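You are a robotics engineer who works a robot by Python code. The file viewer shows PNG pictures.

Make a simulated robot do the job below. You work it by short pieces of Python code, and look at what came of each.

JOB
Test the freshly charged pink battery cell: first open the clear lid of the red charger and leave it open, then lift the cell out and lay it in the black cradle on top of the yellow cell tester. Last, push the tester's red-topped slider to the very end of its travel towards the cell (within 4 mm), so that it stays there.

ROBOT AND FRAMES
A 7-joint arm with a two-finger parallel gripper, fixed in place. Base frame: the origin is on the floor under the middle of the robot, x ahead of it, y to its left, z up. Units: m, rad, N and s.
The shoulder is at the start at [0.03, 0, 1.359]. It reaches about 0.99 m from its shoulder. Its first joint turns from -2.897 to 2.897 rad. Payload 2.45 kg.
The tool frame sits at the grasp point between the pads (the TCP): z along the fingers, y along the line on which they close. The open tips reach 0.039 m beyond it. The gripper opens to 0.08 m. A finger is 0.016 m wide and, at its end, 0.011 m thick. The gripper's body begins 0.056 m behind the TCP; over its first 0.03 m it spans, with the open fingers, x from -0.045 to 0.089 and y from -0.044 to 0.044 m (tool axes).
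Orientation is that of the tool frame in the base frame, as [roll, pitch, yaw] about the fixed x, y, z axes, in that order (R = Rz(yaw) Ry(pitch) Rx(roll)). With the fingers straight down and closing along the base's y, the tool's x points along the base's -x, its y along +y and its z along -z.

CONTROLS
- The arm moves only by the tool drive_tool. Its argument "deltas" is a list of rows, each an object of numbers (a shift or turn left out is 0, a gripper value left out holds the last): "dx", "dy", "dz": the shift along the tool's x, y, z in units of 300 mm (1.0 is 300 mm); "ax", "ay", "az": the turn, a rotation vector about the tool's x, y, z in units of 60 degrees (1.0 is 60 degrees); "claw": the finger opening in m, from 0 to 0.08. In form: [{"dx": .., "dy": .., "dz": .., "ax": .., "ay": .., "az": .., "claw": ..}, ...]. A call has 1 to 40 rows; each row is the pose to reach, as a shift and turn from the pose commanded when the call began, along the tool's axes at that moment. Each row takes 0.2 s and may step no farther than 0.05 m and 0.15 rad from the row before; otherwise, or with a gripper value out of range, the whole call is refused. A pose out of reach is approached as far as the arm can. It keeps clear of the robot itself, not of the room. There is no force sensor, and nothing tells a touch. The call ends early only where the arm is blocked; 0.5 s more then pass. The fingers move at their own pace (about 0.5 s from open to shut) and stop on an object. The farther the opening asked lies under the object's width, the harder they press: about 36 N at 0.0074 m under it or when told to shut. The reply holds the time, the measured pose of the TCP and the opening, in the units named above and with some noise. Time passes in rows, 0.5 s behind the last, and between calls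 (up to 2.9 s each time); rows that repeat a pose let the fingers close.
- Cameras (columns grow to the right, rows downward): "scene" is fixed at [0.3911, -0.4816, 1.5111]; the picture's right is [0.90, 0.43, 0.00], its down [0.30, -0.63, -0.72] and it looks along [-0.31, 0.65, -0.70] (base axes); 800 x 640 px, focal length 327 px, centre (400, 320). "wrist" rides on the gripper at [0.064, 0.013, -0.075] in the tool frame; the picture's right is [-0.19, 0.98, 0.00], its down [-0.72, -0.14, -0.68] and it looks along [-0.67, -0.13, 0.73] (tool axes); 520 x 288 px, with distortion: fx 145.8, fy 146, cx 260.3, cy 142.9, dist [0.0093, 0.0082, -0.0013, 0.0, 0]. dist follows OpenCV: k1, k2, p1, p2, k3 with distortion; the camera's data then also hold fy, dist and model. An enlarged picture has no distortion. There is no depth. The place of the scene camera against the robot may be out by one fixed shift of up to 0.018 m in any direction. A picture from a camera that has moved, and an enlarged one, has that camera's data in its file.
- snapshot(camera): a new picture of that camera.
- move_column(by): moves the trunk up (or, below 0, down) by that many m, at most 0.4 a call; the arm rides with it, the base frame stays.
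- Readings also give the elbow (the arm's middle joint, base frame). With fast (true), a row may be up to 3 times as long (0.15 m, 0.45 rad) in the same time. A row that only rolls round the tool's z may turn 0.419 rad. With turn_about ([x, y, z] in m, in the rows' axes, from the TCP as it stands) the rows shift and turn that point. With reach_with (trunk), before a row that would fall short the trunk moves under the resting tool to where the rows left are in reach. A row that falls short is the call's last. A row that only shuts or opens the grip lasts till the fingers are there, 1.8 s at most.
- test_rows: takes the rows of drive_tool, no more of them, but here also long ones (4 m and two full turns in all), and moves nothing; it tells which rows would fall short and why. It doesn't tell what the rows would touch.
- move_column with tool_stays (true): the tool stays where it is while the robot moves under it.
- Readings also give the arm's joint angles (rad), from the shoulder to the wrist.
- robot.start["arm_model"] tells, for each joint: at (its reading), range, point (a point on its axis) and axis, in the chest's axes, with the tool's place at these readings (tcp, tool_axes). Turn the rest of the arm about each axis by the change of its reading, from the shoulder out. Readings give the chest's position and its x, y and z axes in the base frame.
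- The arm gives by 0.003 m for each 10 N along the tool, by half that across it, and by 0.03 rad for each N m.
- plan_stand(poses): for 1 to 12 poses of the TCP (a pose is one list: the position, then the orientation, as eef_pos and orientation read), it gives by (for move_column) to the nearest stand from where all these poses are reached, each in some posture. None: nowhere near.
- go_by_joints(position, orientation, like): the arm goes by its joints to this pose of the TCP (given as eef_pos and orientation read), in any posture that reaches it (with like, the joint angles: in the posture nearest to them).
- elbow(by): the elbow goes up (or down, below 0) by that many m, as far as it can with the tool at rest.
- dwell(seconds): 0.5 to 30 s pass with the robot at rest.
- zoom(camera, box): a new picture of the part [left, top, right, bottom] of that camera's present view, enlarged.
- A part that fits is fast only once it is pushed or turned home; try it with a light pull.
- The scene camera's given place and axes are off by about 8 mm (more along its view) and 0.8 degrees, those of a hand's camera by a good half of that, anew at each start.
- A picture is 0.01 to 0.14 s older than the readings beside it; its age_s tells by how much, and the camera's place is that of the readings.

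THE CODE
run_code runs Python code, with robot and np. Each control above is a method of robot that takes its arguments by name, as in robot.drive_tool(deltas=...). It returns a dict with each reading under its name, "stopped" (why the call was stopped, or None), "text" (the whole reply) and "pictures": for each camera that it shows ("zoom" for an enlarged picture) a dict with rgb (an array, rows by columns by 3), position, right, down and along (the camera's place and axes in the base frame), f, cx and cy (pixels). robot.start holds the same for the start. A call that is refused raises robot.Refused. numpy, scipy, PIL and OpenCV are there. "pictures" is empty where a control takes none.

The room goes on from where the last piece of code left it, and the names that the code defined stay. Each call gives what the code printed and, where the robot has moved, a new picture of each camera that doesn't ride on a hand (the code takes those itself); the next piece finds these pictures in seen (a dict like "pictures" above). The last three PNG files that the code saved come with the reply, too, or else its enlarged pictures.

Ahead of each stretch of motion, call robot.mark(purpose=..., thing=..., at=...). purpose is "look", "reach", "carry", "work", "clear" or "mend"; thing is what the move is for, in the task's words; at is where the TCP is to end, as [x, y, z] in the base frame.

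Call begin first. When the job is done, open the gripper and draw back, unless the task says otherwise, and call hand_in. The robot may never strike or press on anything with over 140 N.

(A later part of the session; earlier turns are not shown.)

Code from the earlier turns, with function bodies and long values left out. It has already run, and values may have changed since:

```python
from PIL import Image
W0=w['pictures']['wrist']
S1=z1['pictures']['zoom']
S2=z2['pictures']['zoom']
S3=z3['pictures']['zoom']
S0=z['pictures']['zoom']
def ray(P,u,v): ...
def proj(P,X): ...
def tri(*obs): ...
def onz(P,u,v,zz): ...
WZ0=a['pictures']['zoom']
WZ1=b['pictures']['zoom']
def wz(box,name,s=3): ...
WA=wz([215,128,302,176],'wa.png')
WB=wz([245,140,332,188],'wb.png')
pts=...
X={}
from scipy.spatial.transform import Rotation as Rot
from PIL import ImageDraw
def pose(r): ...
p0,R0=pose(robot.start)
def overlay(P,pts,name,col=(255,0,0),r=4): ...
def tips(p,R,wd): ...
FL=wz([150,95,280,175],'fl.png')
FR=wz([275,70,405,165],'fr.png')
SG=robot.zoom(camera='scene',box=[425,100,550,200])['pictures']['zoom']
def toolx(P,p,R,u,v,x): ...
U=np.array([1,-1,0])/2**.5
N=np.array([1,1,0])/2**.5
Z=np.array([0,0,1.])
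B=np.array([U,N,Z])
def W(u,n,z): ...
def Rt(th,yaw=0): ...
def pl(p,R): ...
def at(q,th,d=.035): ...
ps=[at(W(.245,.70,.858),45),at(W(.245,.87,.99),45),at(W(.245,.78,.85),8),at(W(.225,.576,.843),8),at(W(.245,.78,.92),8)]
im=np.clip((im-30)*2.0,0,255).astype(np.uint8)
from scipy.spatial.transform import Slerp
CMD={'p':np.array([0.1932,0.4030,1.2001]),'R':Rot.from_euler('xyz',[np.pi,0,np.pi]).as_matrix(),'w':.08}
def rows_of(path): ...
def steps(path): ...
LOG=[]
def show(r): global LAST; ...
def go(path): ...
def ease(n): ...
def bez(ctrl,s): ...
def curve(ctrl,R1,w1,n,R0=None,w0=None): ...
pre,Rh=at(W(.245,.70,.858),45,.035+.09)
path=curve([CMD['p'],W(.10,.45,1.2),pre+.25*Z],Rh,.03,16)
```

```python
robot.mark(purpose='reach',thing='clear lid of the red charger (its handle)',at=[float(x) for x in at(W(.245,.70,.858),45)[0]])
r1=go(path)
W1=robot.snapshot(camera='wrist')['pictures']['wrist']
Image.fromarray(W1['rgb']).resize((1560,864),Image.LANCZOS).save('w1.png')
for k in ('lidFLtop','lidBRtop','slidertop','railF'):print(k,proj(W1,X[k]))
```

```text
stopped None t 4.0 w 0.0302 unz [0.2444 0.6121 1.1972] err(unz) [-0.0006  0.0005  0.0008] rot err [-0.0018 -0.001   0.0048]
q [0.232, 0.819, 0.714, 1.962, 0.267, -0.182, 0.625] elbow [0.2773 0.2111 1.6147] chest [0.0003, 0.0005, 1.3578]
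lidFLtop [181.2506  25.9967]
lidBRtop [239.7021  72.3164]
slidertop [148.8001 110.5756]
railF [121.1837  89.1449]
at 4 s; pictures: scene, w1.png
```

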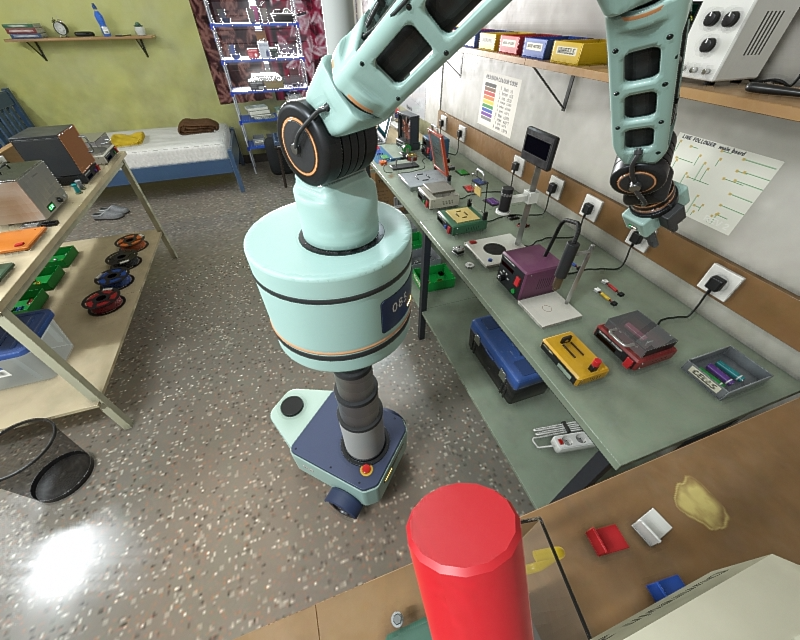

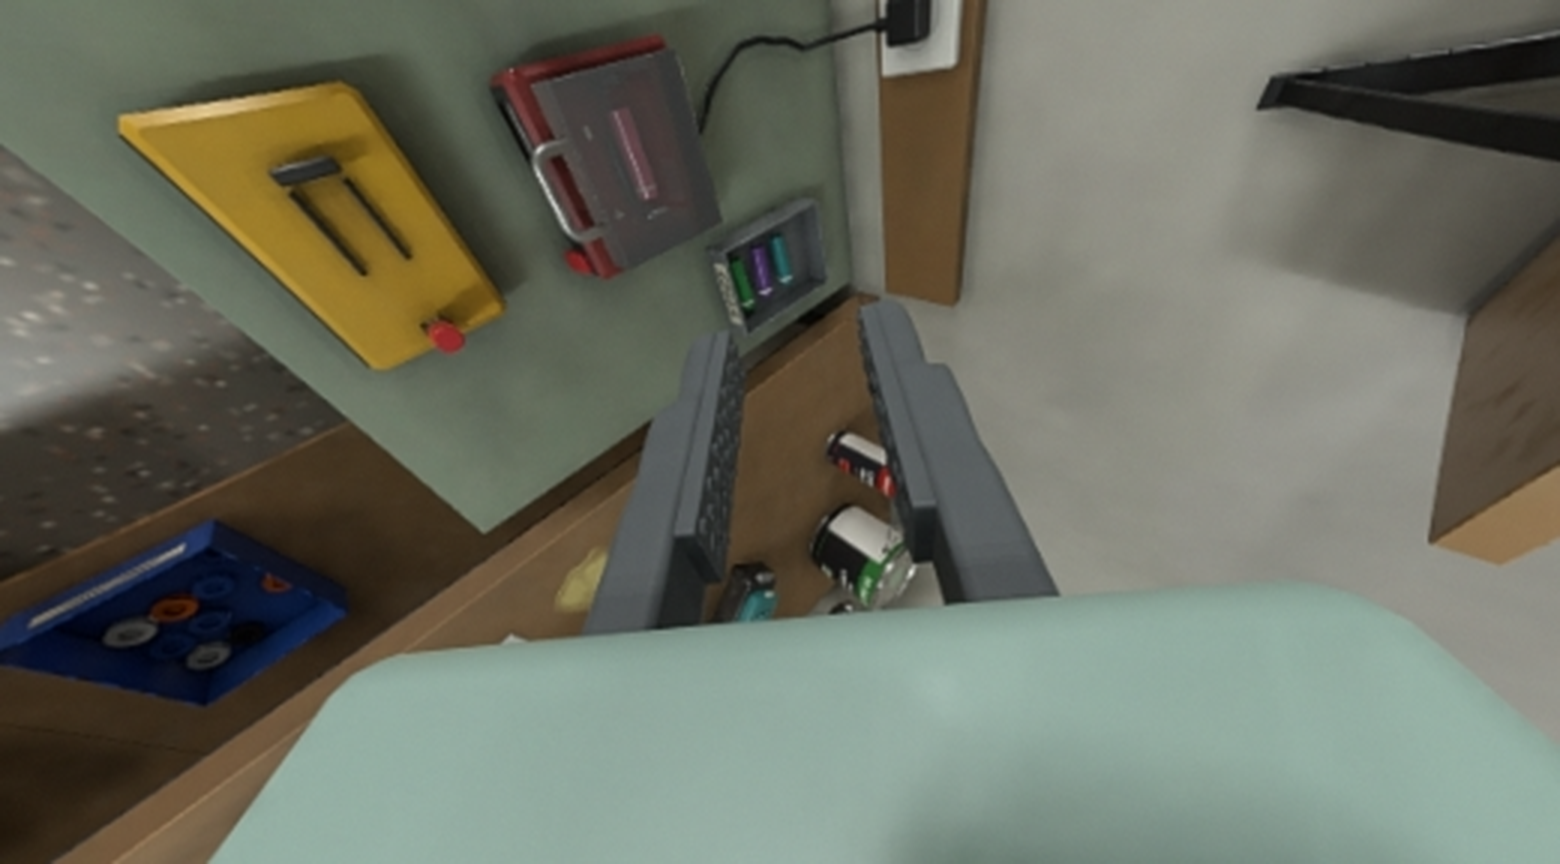

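```python
p1,R1=pose(r1)
C1=wz([130,5,280,98],'c1.png')
T1=wz([20,15,200,128],'t1.png')
F1=wz([200,90,345,200],'f1.png');overlay(F1,tips(p1,R1,.03),'f1.png')
```

```text
at 4 s; pictures: c1.png, t1.png, f1.png
```

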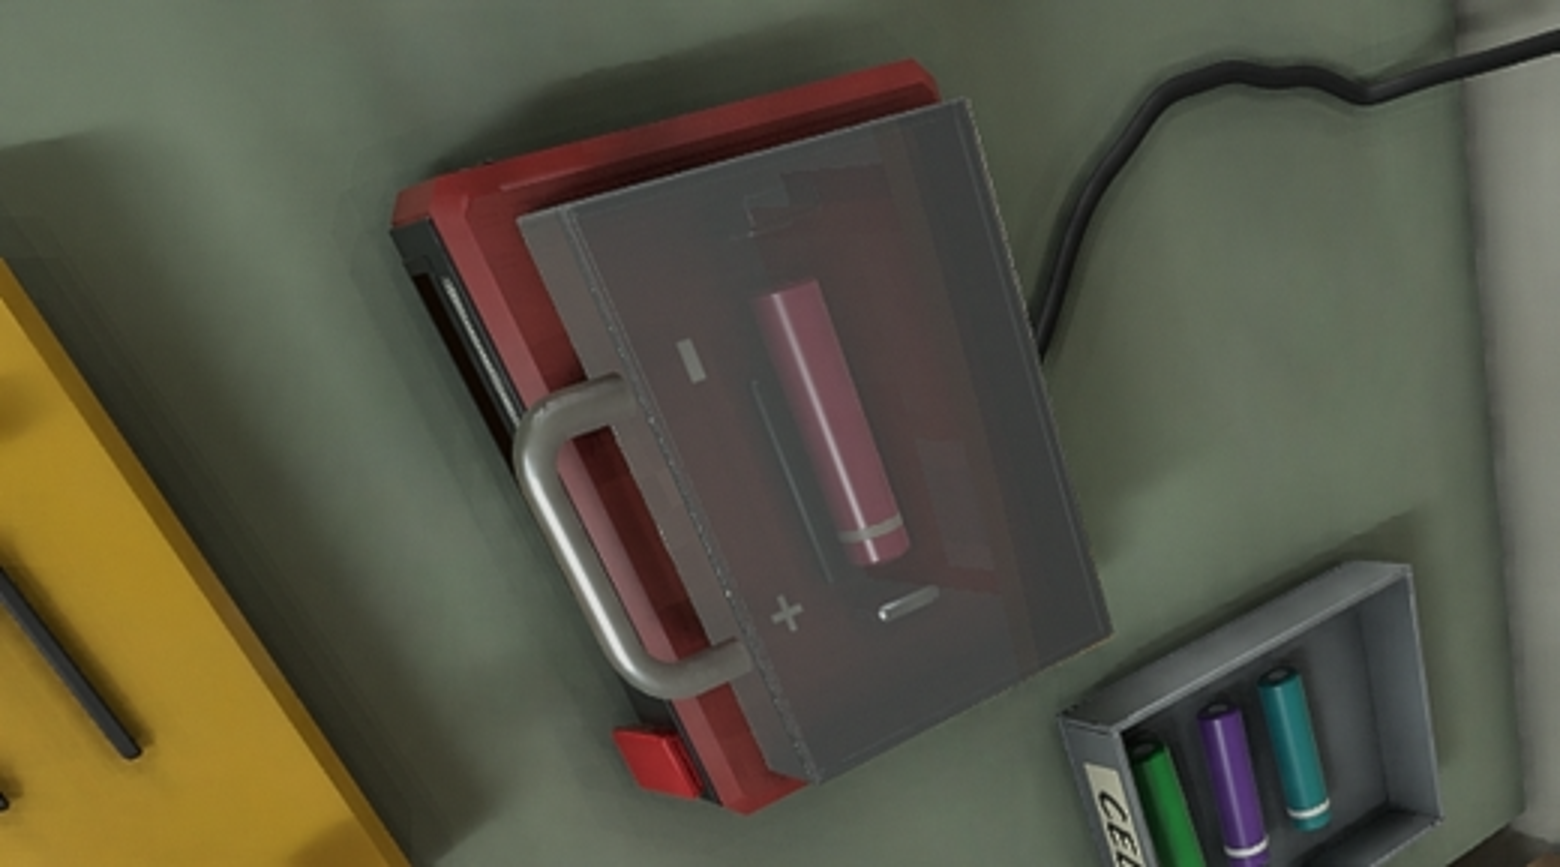

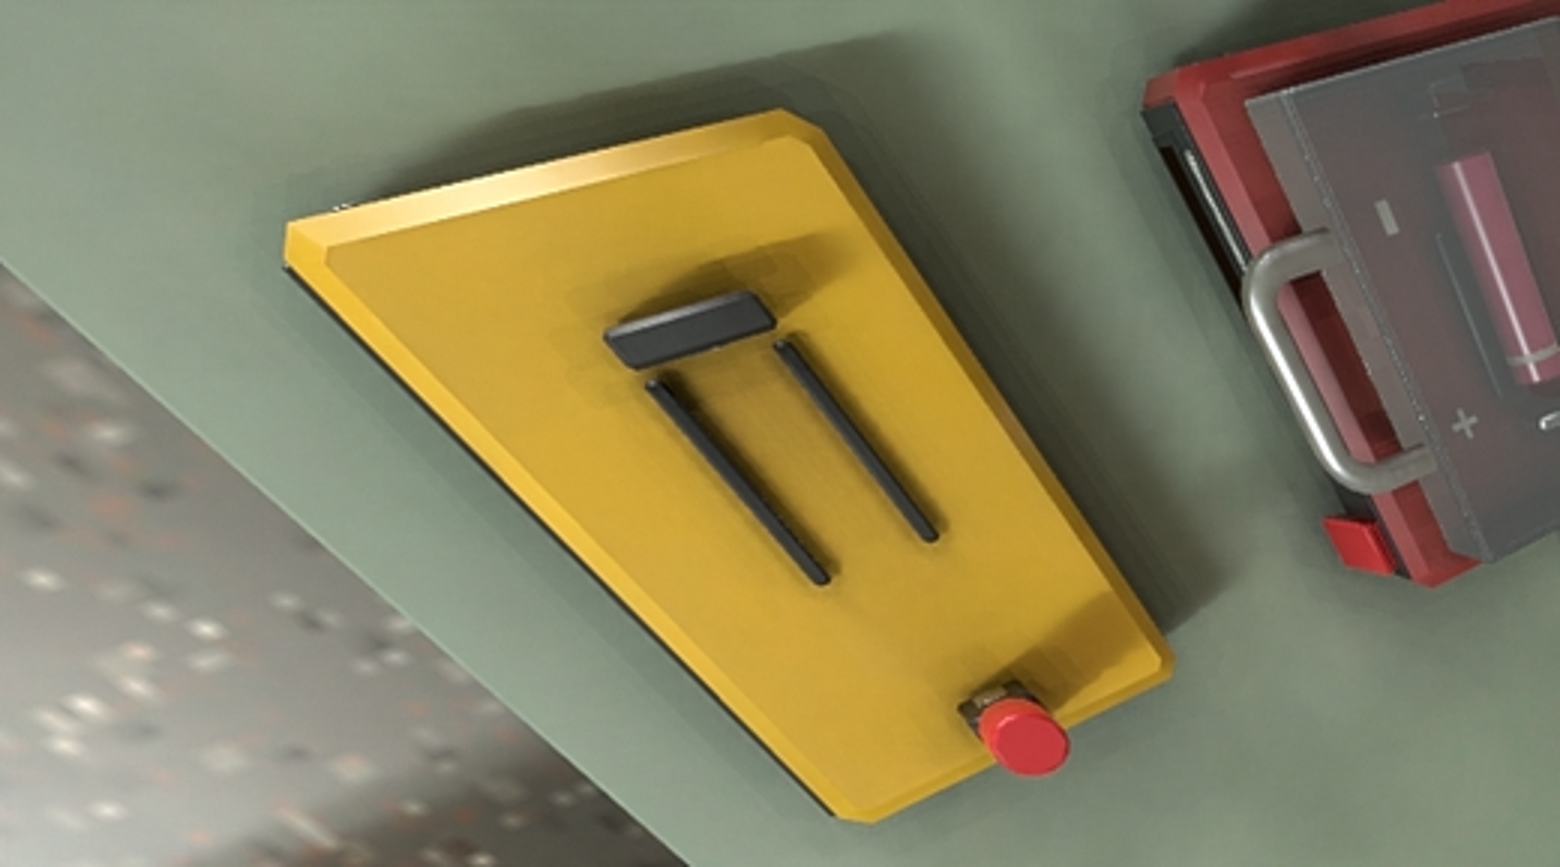

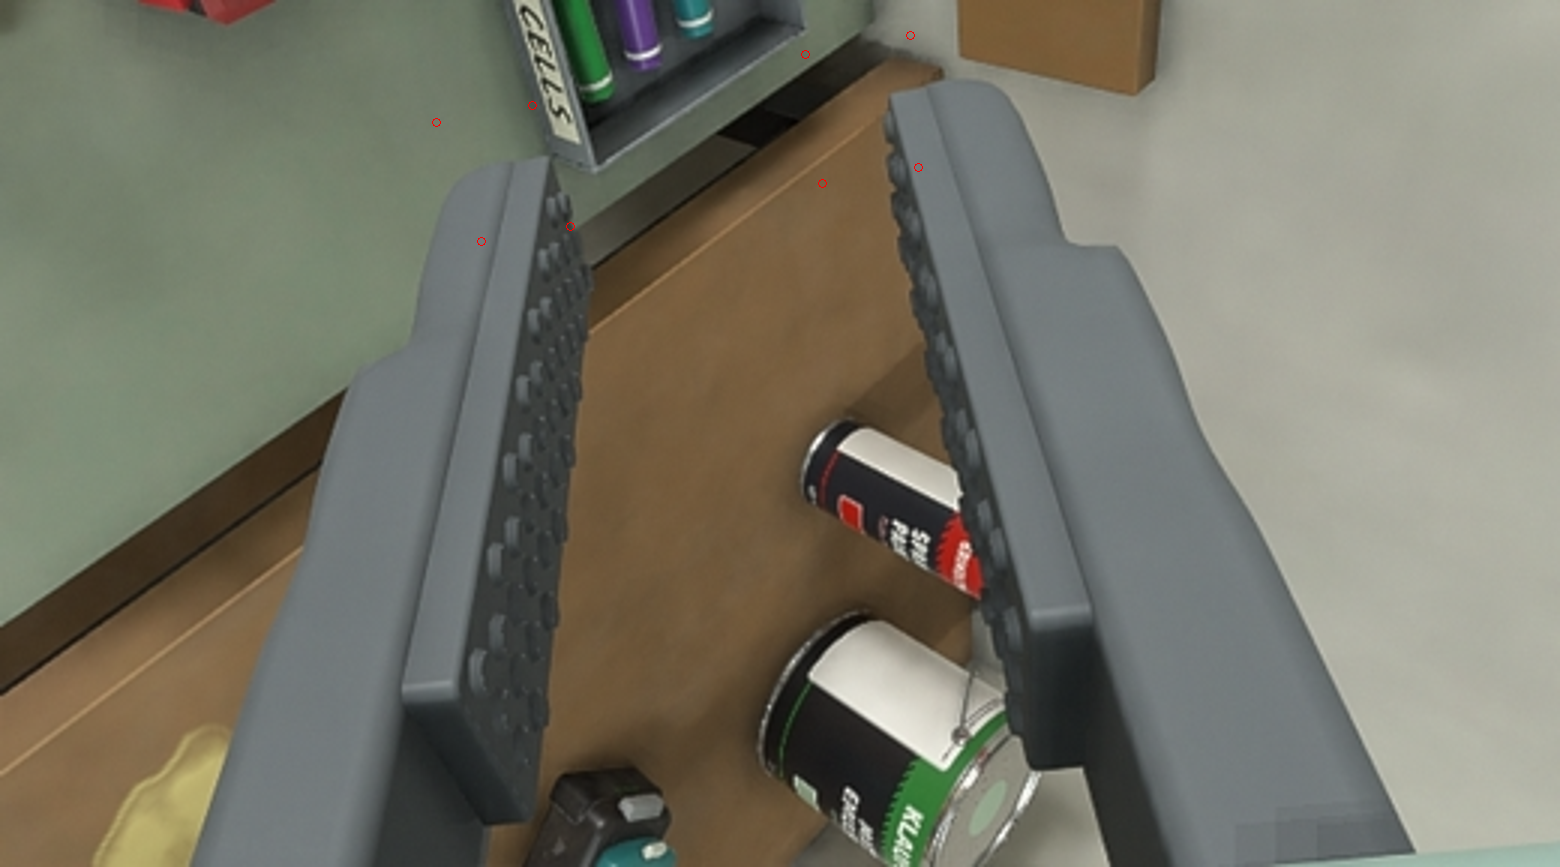

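```python
def toolcam(P,p,R): return R.T@(P['position']-p),R.T@np.array([P['right'],P['down'],P['along']]).T
print(toolcam(F1,p1,R1))
for nm,P,q,x in (('Ltip+',F1,(550,156),.008),('Ltip-',F1,(590,275),-.008),('Lroot+',F1,(455,688),.008),('Lroot-',F1,(528,820),-.008),('Lroot+out',F1,(403,692),.008),('Ltipout',F1,(465,178),.008),
   ('Rtip+',F1,(891,96),.008),('Rroot+',F1,(1032,615),.008),('Rroot-',F1,(1030,770),-.008),('Rroot+out',F1,(1090,607),.008),('Rtipout',F1,(995,85),.008)):
    print(nm,toolx(P,p1,R1,*q,x))
new={'lidFLtop':(C1,566,206),'lidFRtop':(C1,819,781),'lidBRtop':(C1,1112,632),'lidFLbot':(C1,517,217),'hL':(C1,630,395),'hR':(C1,745,657),'plus':(C1,787,612),
'slidertop':(T1,1031,744),'railF':(T1,820,577),'railB':(T1,929,535)}
for k,v in new.items():
    Xk,r=tri(pts[k][1],v);print(k,B@Xk,r,B@X[k])
```

```text
(array([ 0.0646,  0.0128, -0.0764]), array([[-0.1921, -0.7181, -0.6689],
       [ 0.9814, -0.142 , -0.1293],
       [-0.0021, -0.6813,  0.7319]]))
Ltip+ [ 0.008  -0.012   0.0272]
Ltip- [-0.008  -0.012   0.0284]
Lroot+ [ 0.008  -0.0126 -0.0359]
Lroot- [-0.008  -0.0126 -0.0363]
Lroot+out [ 0.008  -0.016  -0.0358]
Ltipout [ 0.008  -0.0208  0.0258]
Rtip+ [0.008  0.0224 0.0271]
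Rroot+ [ 0.008   0.0222 -0.0356]
Rroot- [-0.008   0.0221 -0.0364]
Rroot+out [ 0.008   0.0255 -0.0355]
Rtipout [0.008  0.0321 0.0257]
lidFLtop [0.1811 0.7261 0.8699] [0.0022, 0.0022] [0.1803 0.725  0.8655]
lidFRtop [0.3119 0.7259 0.8739] [0.003, 0.003] [0.3107 0.7242 0.8681]
lidBRtop [0.3125 0.8383 0.8713] [0.0029, 0.0029] [0.3098 0.8353 0.8674]
lidFLbot [0.1805 0.725  0.8449] [0.0032, 0.0032] [0.1806 0.7254 0.8386]
hL [0.2171 0.7253 0.8617] [0.0025, 0.0025] [0.2156 0.7235 0.8576]
hR [0.2789 0.7258 0.861 ] [0.003, 0.003] [0.2759 0.7237 0.858 ]
plus [0.2773 0.7492 0.8439] [0.0025, 0.0025] [0.2754 0.7467 0.8391]
slidertop [0.2992 0.5769 0.8768] [0.0033, 0.0033] [0.2969 0.576  0.8728]
railF [0.2501 0.5631 0.8431] [0.0031, 0.0031] [0.2503 0.5627 0.8368]
railB [0.2504 0.5903 0.8426] [0.003, 0.003] [0.2503 0.5899 0.8366]
at 4 s; pictures: none, as the robot has not moved
```

```python
r2=robot.move_column(by=-0.25)
CMD['p']=CMD['p']+np.array([0,0,r2['chest position'][2]-r1['chest position'][2]])
show(r2)
W2=robot.snapshot(camera='wrist')['pictures']['wrist']
Image.fromarray(W2['rgb']).resize((1560,864),Image.LANCZOS).save('w2.png')
p2,R2=pose(r2)
for k in ('lidFLtop','lidBRtop','lidFRtop','slidertop','railF'):print(k,proj(W2,X[k]))
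```

```text
stopped None t 7.7 w 0.0302 unz [0.2462 0.6119 0.9484] err(unz) [ 0.0012  0.0003 -0.0016] rot err [-0.0018 -0.001   0.0048]
q [0.234, 0.826, 0.717, 1.963, 0.281, -0.187, 0.607] elbow [0.281 0.208 1.367] chest [0.0002, -0.0003, 1.1114]
lidFLtop [268.5504   2.5654]
lidBRtop [317.0348  83.4876]
lidFRtop [281.3811 111.7808]
slidertop [200.3609 166.3371]
railF [151.9353 129.913 ]
at 8 s; pictures: scene, w2.png
```

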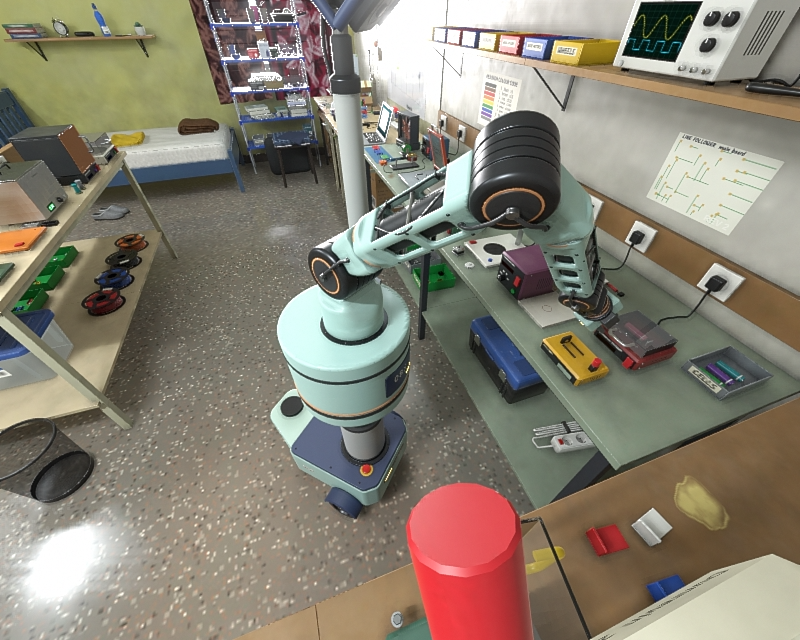

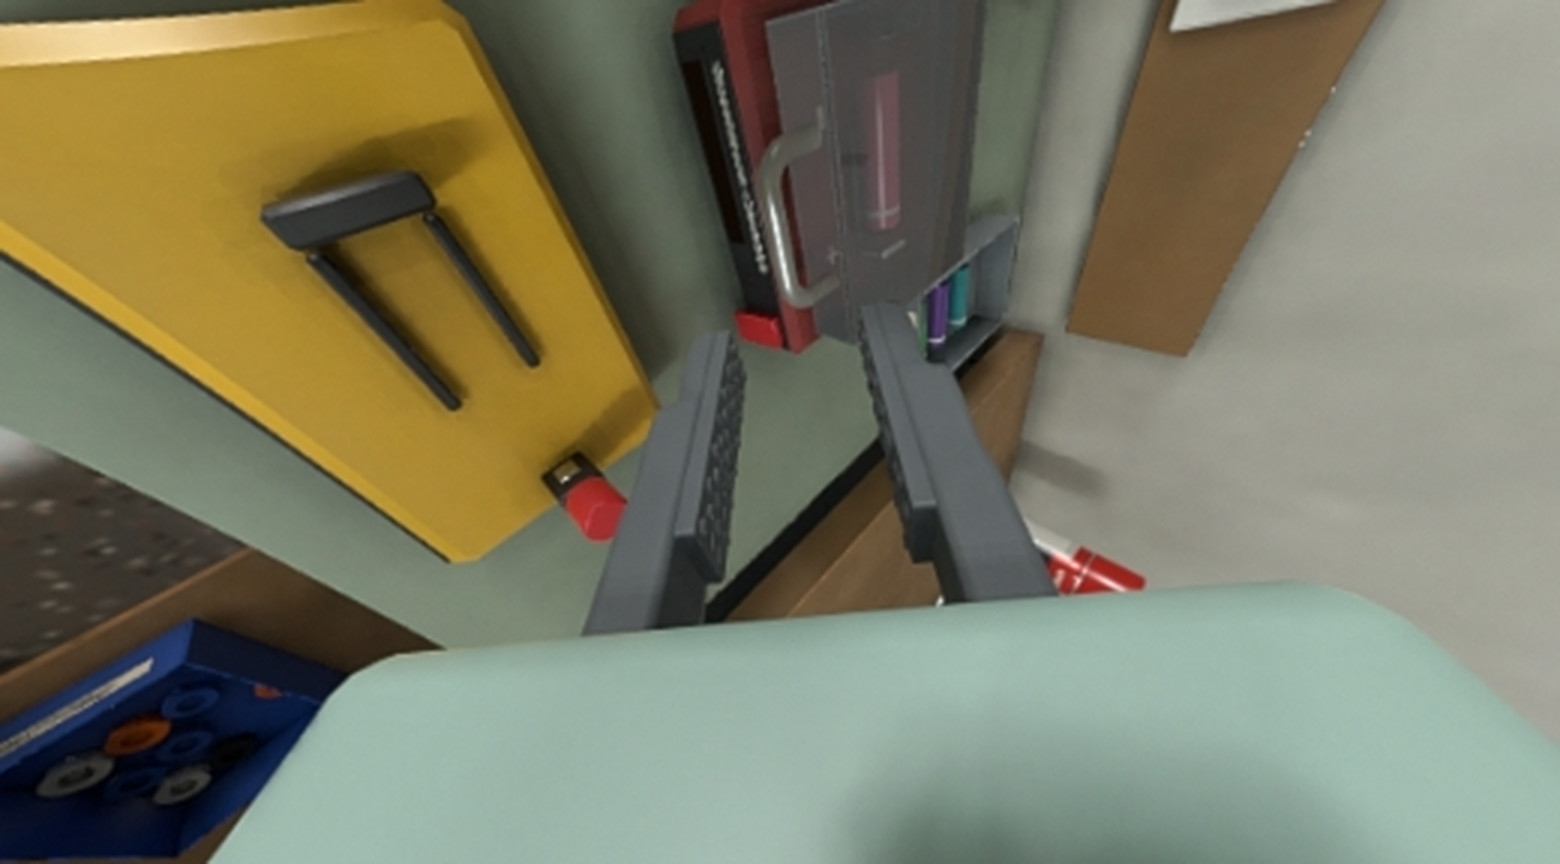

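```python
C2=wz([170,0,390,122],'c2.png')
T2=wz([55,45,305,190],'t2.png')
SG2=robot.zoom(camera='scene',box=[550,270,683,376])['pictures']['zoom'];Image.fromarray(SG2['rgb']).save('sg2.png')
```

```text
at 8 s; pictures: c2.png, t2.png, sg2.png
```

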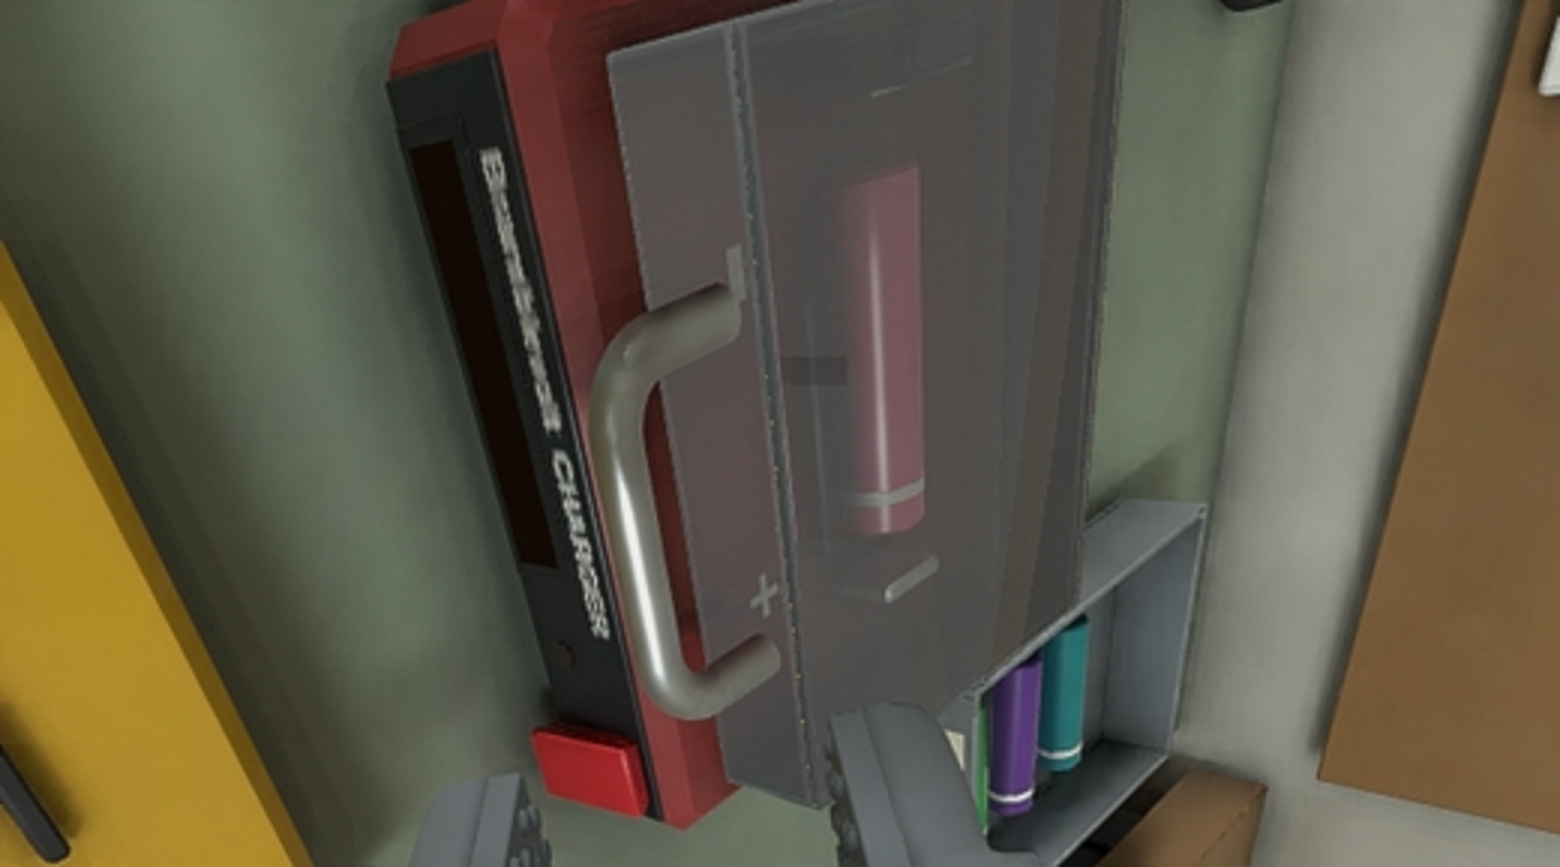

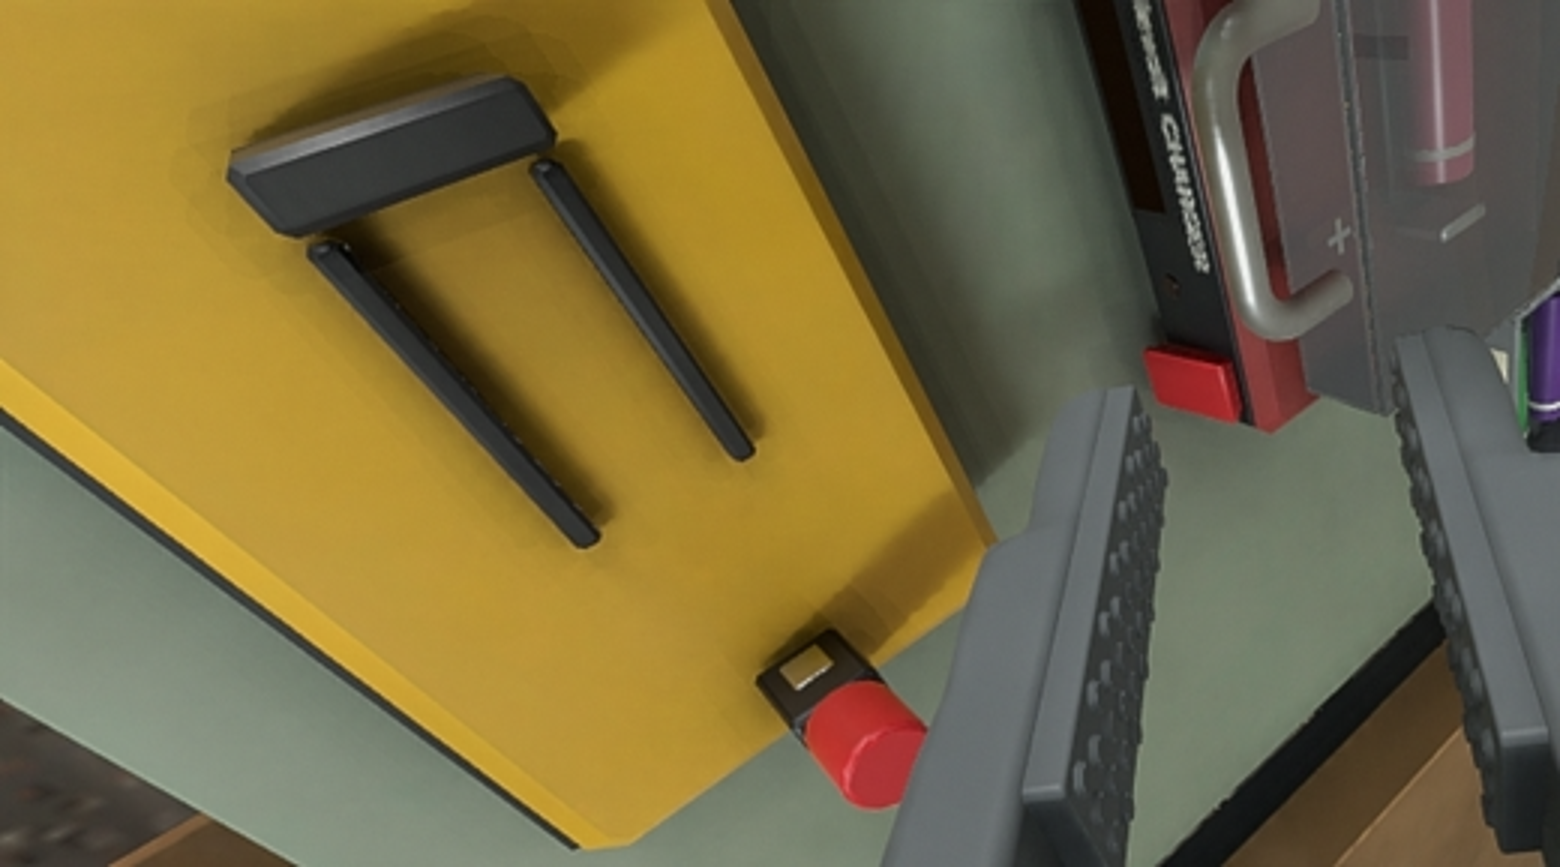

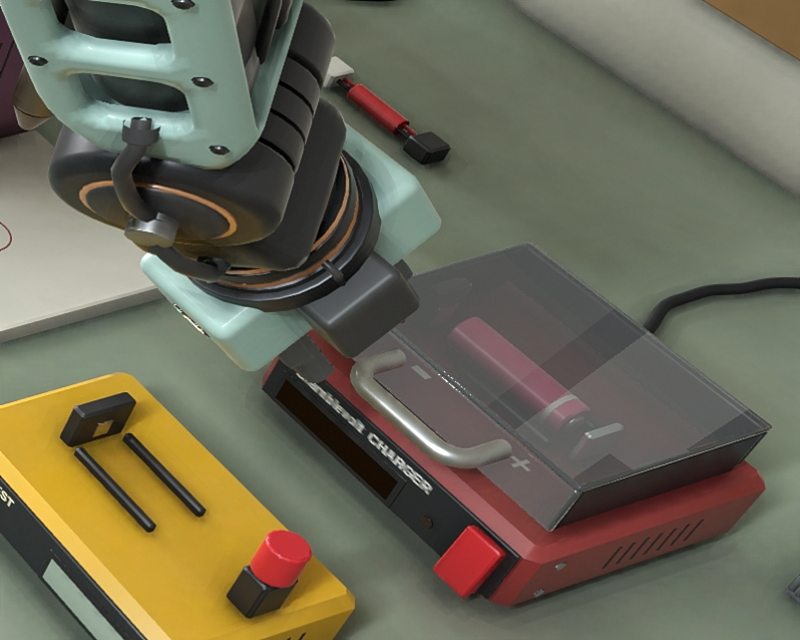

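```python
from scipy.optimize import least_squares
def camR(P):
    M=np.array([P['right'],P['down'],P['along']]).T
    u_,_,vt=np.linalg.svd(M);return u_@vt
tcN=np.array([.064,.013,-.075])
RcN=Rot.from_matrix([R0.T@camR(W0),R1.T@camR(W1),R2.T@camR(W2)]).mean().as_matrix()
VIEWS={}
def addview(name,P,r):
    p,R=pose(r);Rc=camR(P)@RcN.T;pc=P['position']-Rc@tcN
    VIEWS[name]=((p+pc)/2,Rot.from_matrix([R,Rc]).mean().as_matrix())
    print(name,B@(p-pc),Rot.from_matrix(R@Rc.T).as_rotvec())
addview('v0',W0,robot.start);addview('v1',W1,r1);addview('v2',W2,r2)
IM={'S1':(S1,'s'),'S2':(S2,'s'),'S3':(S3,'s'),'S0':(S0,'s'),'SG':(SG,'s'),'WA':(WA,'v0'),'WB':(WB,'v0'),'WZ1':(WZ1,'v0'),'WZ0':(WZ0,'v0'),'C1':(C1,'v1'),'T1':(T1,'v1'),'C2':(C2,'v2'),'T2':(T2,'v2')}
OBS={
'lidFLtop':dict(S2=(188,149),WB=(553,447),C1=(566,206),C2=(733,25)),
'lidFRtop':dict(S2=(492,412),WB=(260,708),C1=(819,781),C2=(817,808)),
'lidBRtop':dict(S2=(745,328),WB=(580,825),C1=(1112,632),C2=(1080,600)),
'lidBLtop':dict(S2=(425,81),C1=(967,98)),
'lidFLbot':dict(S2=(155,203),WB=(547,367),C1=(517,217),C2=(608,54)),
'lidFRbot':dict(S2=(452,463),WB=(260,620),C2=(728,780)),
'plus':dict(S2=(412,375),WB=(398,583),C1=(787,612),C2=(764,596)),
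'minus':dict(S2=(280,253),WB=(541,474),C1=(692,360),C2=(736,272)),
'led':dict(S2=(287,452),WB=(276,456),C2=(565,653)),
'slidertop':dict(S3=(545,325),WA=(329,717),T1=(1031,744),T2=(886,767)),
'railF':dict(S3=(362,299),WA=(387,485),T1=(820,577),T2=(586,535)),
'railB':dict(S3=(428,279),WA=(484,526),T1=(929,535),T2=(742,450)),
'railF0':dict(S3=(265,200),T1=(655,388),T2=(325,256)),
'railB0':dict(S3=(331,181),T1=(783,348),T2=(545,172)),
'splate':dict(WA=(357,613),T2=(807,667)),
'poletop':dict(S0=(386,291),WB=(1148,728)),
'ringc':dict(S1=(120,135),WZ0=(314,36)),
'blue':dict(S0=(180,319),WZ1=(288,94)),
}
# finger observations: image, opening, side, xsign, tip(1)/root(0), pixel
FOBS=[(FL,.08,-1,1,1,(795,119)),(FL,.08,-1,-1,1,(866,280)),(FL,.08,-1,1,0,(535,695)),(FL,.08,-1,-1,0,(675,860)),
(FR,.08,1,1,1,(575,150)),(FR,.08,1,1,0,(888,598)),(FR,.08,1,-1,0,(835,798)),
(F1,.03,-1,1,1,(550,156)),(F1,.03,-1,1,0,(455,688)),(F1,.03,-1,-1,0,(528,820)),(F1,.03,1,1,1,(891,96)),(F1,.03,1,1,0,(1032,615)),(F1,.03,1,-1,0,(1030,770))]
def pp(P,pos,Rc,Xw):
    d=Rc.T@(Xw-pos);return np.array([P['cx']+P['f']*d[0]/d[2],P['cy']+P['f']*d[1]/d[2]])
EQ=[('lidFLtop','lidFRtop',2),('lidFLtop','lidBRtop',2),('lidFLtop','lidBLtop',2),('plus','minus',2),('railF','railB',2),('railF','railF0',2),('railF','railB0',2)]
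def ba(verbose=True):
    global CAL,XB,TIPZ
    keys=list(OBS);vs=list(VIEWS);ops=sorted({o[1] for o in FOBS})
    def unpack(x):
        i=0;c={}
        c['tc']=tcN+x[0:3];c['Rc']=RcN@Rot.from_rotvec(x[3:6]).as_matrix()
        c['sp']=S2['position']+x[6:9];c['sR']=camR(S2)@Rot.from_rotvec(x[9:12]).as_matrix()
        c['hx'],c['stud'],c['len']=x[12:15];i=15
        c['tip']=dict(zip(ops,x[i:i+len(ops)]));i+=len(ops)
        c['v']={}
        for v in vs:
            c['v'][v]=(VIEWS[v][0]+x[i:i+3],Rot.from_rotvec(x[i+3:i+6]).as_matrix()@VIEWS[v][1],x[i:i+6]);i+=6
        c['X']=dict(zip(keys,x[i:].reshape(-1,3)));return c
    def res(x,det=False):
        c=unpack(x);r=[x[0:3]/.003,x[3:6]/.005,x[6:9]/.012,x[9:12]/.009,[(c['hx']-.008)/.0004,(c['stud']-.001)/.0006,(c['tip'][.08]-.039)/.0007]]
        for v in vs:r+=[c['v'][v][2][:3]/.0006,c['v'][v][2][3:]/.002]
        for k in keys:
            for im,q in OBS[k].items():
                P,v=IM[im]
                pos,Rc=(c['sp'],c['sR']) if v=='s' else (c['v'][v][0]+c['v'][v][1]@c['tc'],c['v'][v][1]@c['Rc'])
                e=pp(P,pos,Rc,c['X'][k])-q;r.append(e/(2. if v=='s' else 3.5))
                if det and np.linalg.norm(e)>5:print(' big',k,im,e)
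        for P,wd,sy,sx,t,q in FOBS:
            e=pp(P,c['tc'],c['Rc'],np.array([sx*c['hx'],sy*(wd/2+c['stud']),c['tip'][wd]-(1-t)*c['len']]))-q;r.append(e/5)
            if det and np.linalg.norm(e)>7:print(' big finger',wd,sy,sx,t,e)
        for a,b,ax in EQ:r.append([(B@(c['X'][a]-c['X'][b]))[ax]/.0005])
        return np.concatenate([np.ravel(a) for a in r])
    x0=np.concatenate([np.zeros(12),[.008,.001,.06],[.03]*len(ops),np.zeros(6*len(vs))]+[tri(*[(IM[i][0],*q) for i,q in OBS[k].items()])[0] for k in keys])
    s=least_squares(res,x0,loss='soft_l1',x_scale=.001);res(s.x,True)
    CAL=unpack(s.x);XB={k:B@v for k,v in CAL['X'].items()};TIPZ=CAL['tip']
    print('cost',s.cost,'wrist',s.x[:6],'scene',s.x[6:12],'finger',s.x[12:15],TIPZ)
    for v in vs:print(v,CAL['v'][v][2])
    if verbose:
        for k in keys:print(k,XB[k])
ba()
def fix(im):
    P,v=IM[im];Q=dict(P)
    pos,Rc=(CAL['sp'],CAL['sR']) if v=='s' else (CAL['v'][v][0]+CAL['v'][v][1]@CAL['tc'],CAL['v'][v][1]@CAL['Rc'])
    Q['position']=pos;Q['right'],Q['down'],Q['along']=Rc.T;return Q
```

```text
v0 [ 0.002  -0.0008 -0.0013] [ 0.0017  0.0002 -0.0009]
v1 [ 0.0006  0.001  -0.001 ] [-0.0009  0.0015 -0.0005]
v2 [ 0.0018 -0.0001  0.0003] [-0.0008 -0.0008  0.001 ]
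 big slidertop WA [-1.409   4.9576]
 big finger 0.08 -1 1 0 [-0.5006 -8.3926]
cost 17.08738191178425 wrist [-0.0034 -0.0048  0.0012  0.0031 -0.0085  0.0024] scene [ 0.0023 -0.0064  0.0067  0.0034 -0.0003 -0.0013] finger [0.0078 0.0013 0.0593] {0.03: np.float64(0.023624733893554826), 0.08: np.float64(0.03912994124441554)}
v0 [-0.0001 -0.0001 -0.0002 -0.0003  0.0021  0.0001]
v1 [ 0.0003 -0.0004 -0.     -0.0012 -0.0015 -0.0008]
v2 [-0.0002  0.0005  0.0002  0.0007  0.0004  0.0001]
lidFLtop [0.1843 0.7163 0.8725]
lidFRtop [0.3136 0.7163 0.8726]
lidBRtop [0.3133 0.8262 0.8726]
lidBLtop [0.1842 0.8259 0.8725]
lidFLbot [0.1839 0.7165 0.8456]
lidFRbot [0.3137 0.7162 0.8464]
plus [0.2786 0.7383 0.8446]
minus [0.2183 0.7414 0.8446]
led [0.2787 0.6983 0.8194]
slidertop [0.2997 0.5695 0.8785]
railF [0.2524 0.5565 0.8423]
railB [0.2525 0.5834 0.8423]
railF0 [0.2055 0.5559 0.8422]
railB0 [0.2053 0.5831 0.8422]
splate [0.294  0.57   0.8476]
poletop [0.0387 0.715  1.0283]
ringc [0.0393 0.6399 0.8116]
blue [-0.2533  0.6002  0.8227]
at 8 s; pictures: none, as the robot has not moved
```

```python
def fitcyl(obs,x0):
    def res(x):
        r=[]
        for im,u,v,edge in obs:
            o,d=ray(fix(im),u,v);m=np.cross(d,U);m/=np.linalg.norm(m)
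            ds=abs(m@(W(0,x[0],x[1])-o)) if edge else m@(W(0,x[0],x[1])-o)
            r.append(ds-(x[2] if edge else 0))
        return r
    s=least_squares(res,x0,x_scale=.001);print(s.x,np.array(s.fun)*1000);return s.x
bar=fitcyl([('C1',548,503,0),('C1',618,638,0),('C2',598,480,1),('C2',650,480,1),('C2',632,640,1),('C2',677,640,1),('S2',235,295,0),('S2',295,345,0),('WB',300,520,0)],[.69,.864,.004])
cell=fitcyl([('C1',757,310,1),('C1',845,545,1),('C1',822,290,1),('C1',907,535,1),('C2',918,175,1),('C2',925,515,1),('C2',838,190,1),('S2',358,183,1),('S2',495,292,1),('S2',318,217,1),('WB',530,655,1),('WB',655,553,1)],[.77,.854,.009])
def drawcyl(P,c,u0,u1,d,col=(0,255,0)):
    for uu in(u0,u1):
        q=[tuple(proj(P,W(uu,c[0]+c[2]*np.cos(a),c[1]+c[2]*np.sin(a)))) for a in np.linspace(0,2*np.pi,30)];d.line(q,fill=col)
    d.line([tuple(proj(P,W(uu,c[0],c[1]))) for uu in(u0,u1)],fill=col)
for nm in('C1','C2','S2'):
    P=fix(nm);im=Image.fromarray(P['rgb']).copy();d=ImageDraw.Draw(im)
    drawcyl(P,bar,.23,.268,d);drawcyl(P,cell,.213,.278,d);im.save(nm+'o.png')
```

```text
[0.6859 0.8655 0.0041] [-0.083   0.2929  0.0824  0.0962  0.1223 -0.3009 -0.194   0.6322 -0.2175]
[0.7672 0.857  0.0081] [ 0.0469  0.4961  0.7506  0.3734 -0.0902  0.0647 -1.6025 -0.3098  0.5492
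  1.0468 -0.3654 -0.9598]
at 8 s; pictures: C1o.png, C2o.png, S2o.png
```

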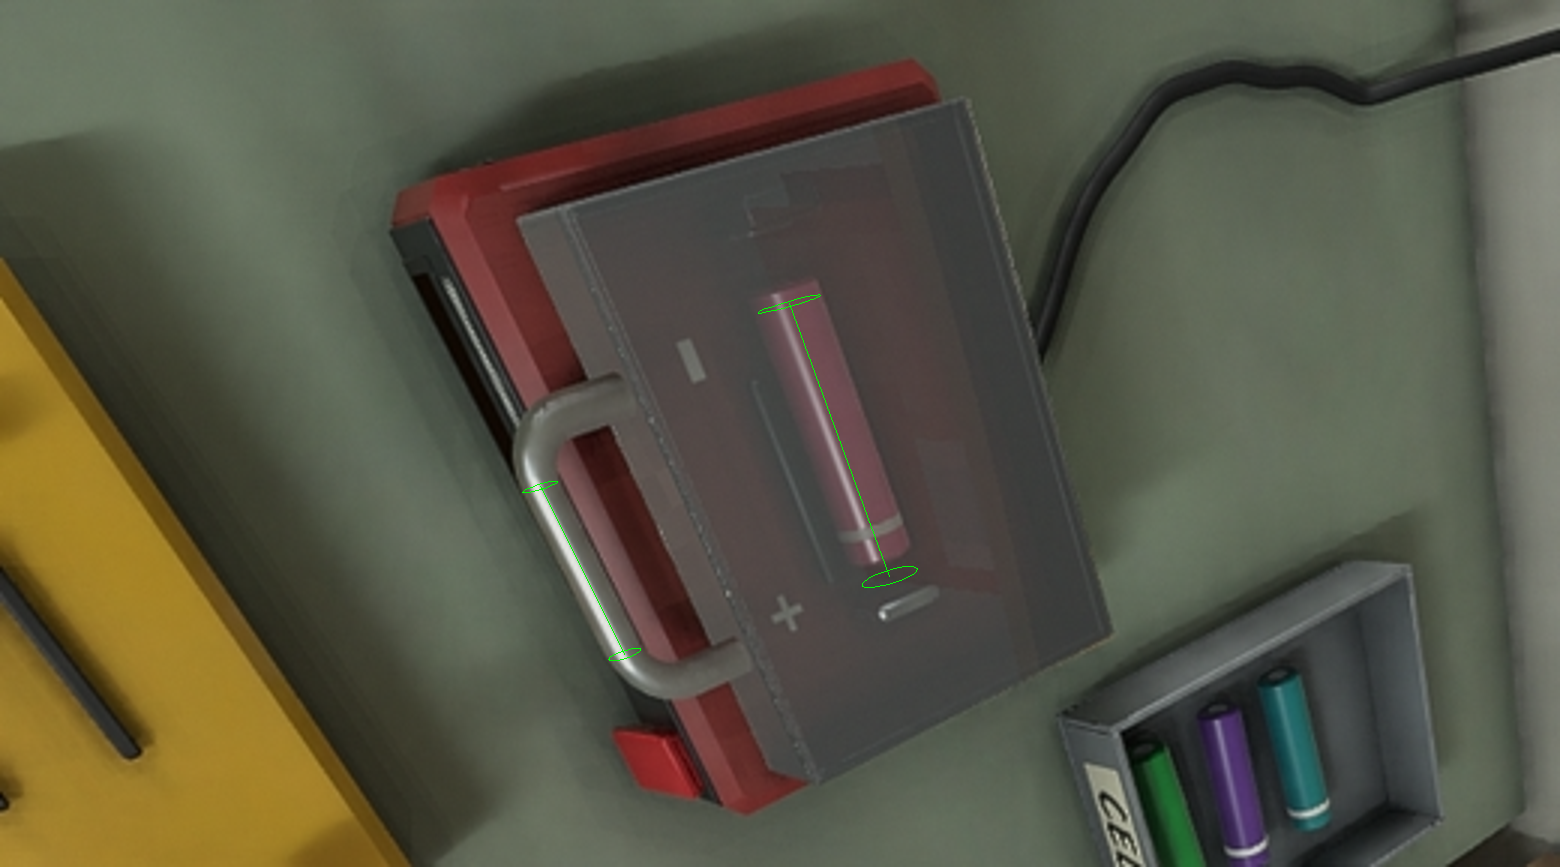

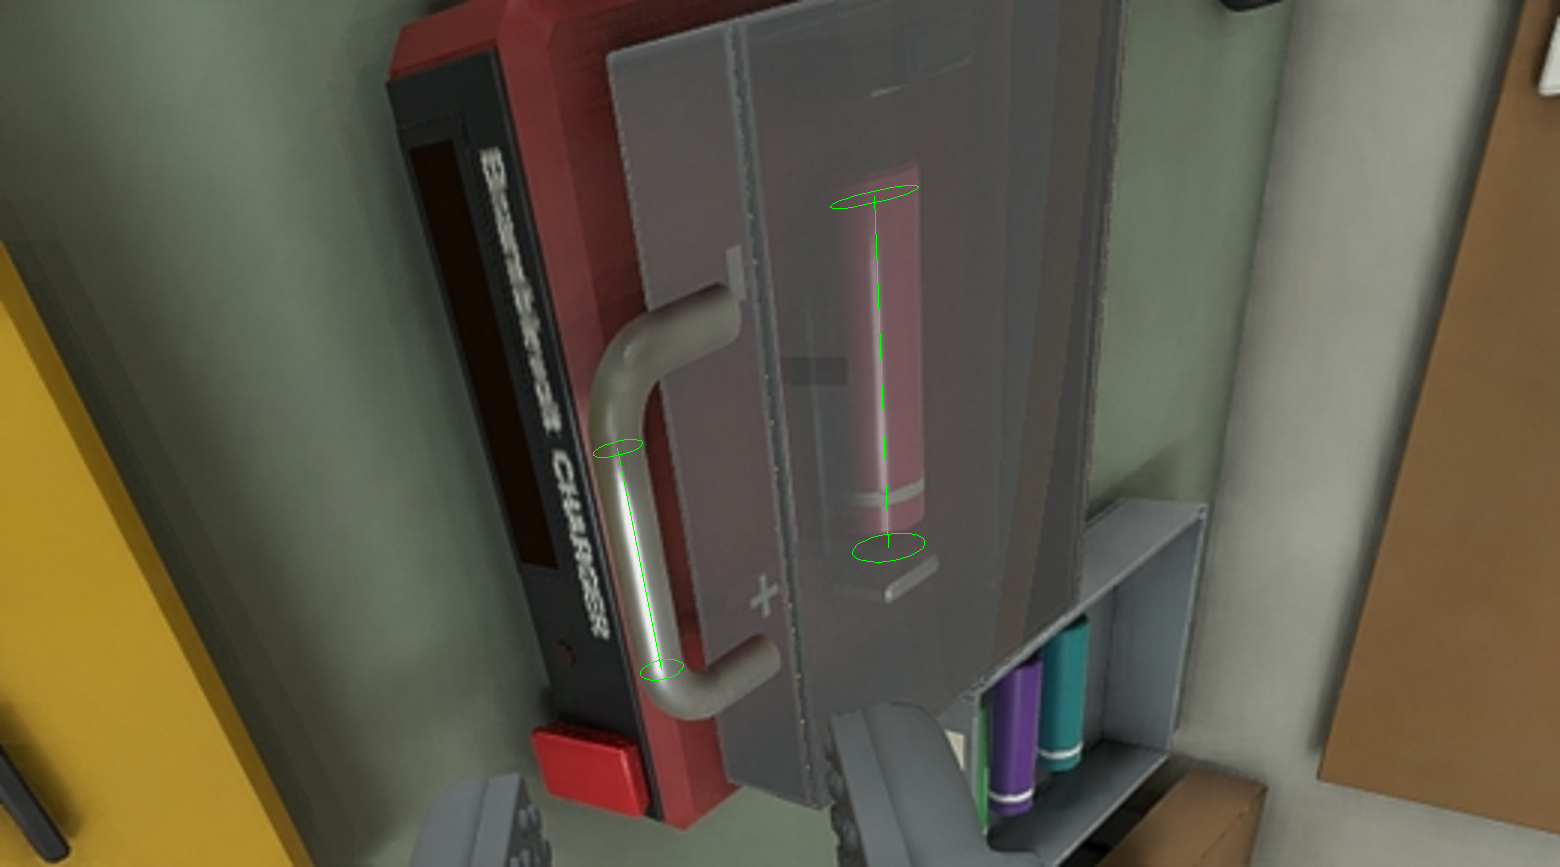

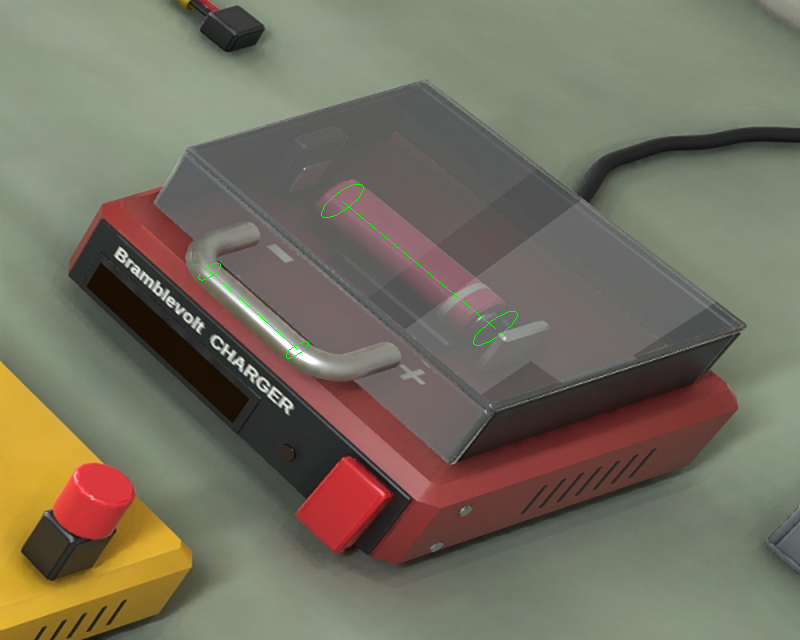

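```python
barp=W(.249,bar[0],bar[1])
g,Rh=at(barp,45,.004)
robot.mark(purpose='reach',thing='clear lid of the red charger (its handle)',at=[float(x) for x in g])
path=curve([CMD['p'],g-.06*Rh[:,2],g],Rh,.02,7);print(steps(path))
r3=go(path)
W3=robot.snapshot(camera='wrist')['pictures']['wrist'];addview('v3',W3,r3)
G3=wz([190,75,350,195],'g3.png');IM['G3']=(G3,'v3')
def fixv(P,v):
    Q=dict(P);p,R=VIEWS[v] if v not in CAL['v'] else CAL['v'][v][:2]
    Q['position']=p+R@CAL['tc'];Q['right'],Q['down'],Q['along']=(R@CAL['Rc']).T;return Q
P=fixv(G3,'v3');im=Image.fromarray(P['rgb']).copy();d=ImageDraw.Draw(im);drawcyl(P,bar,.241,.257,d);im.save('g3.png')
Image.fromarray(W3['rgb']).resize((1560,864),Image.LANCZOS).save('w3.png')
```

```text
(np.float64(0.02415953469416532), 9.941157264411048e-17)
stopped None t 9.5 w 0.0202 unz [0.2493 0.6824 0.8648] err(unz) [ 0.0003 -0.0007 -0.0036] rot err [-0.0018 -0.002  -0.0032]
q [0.065, 1.054, 0.613, 1.703, 0.284, -0.199, 0.576] elbow [0.2818 0.2782 1.2837] chest [0.0001, -0.0003, 1.1113]
v3 [ 0.0004  0.0003 -0.0024] [-0.0003 -0.0016  0.0008]
at 10 s; pictures: scene, g3.png, w3.png
```

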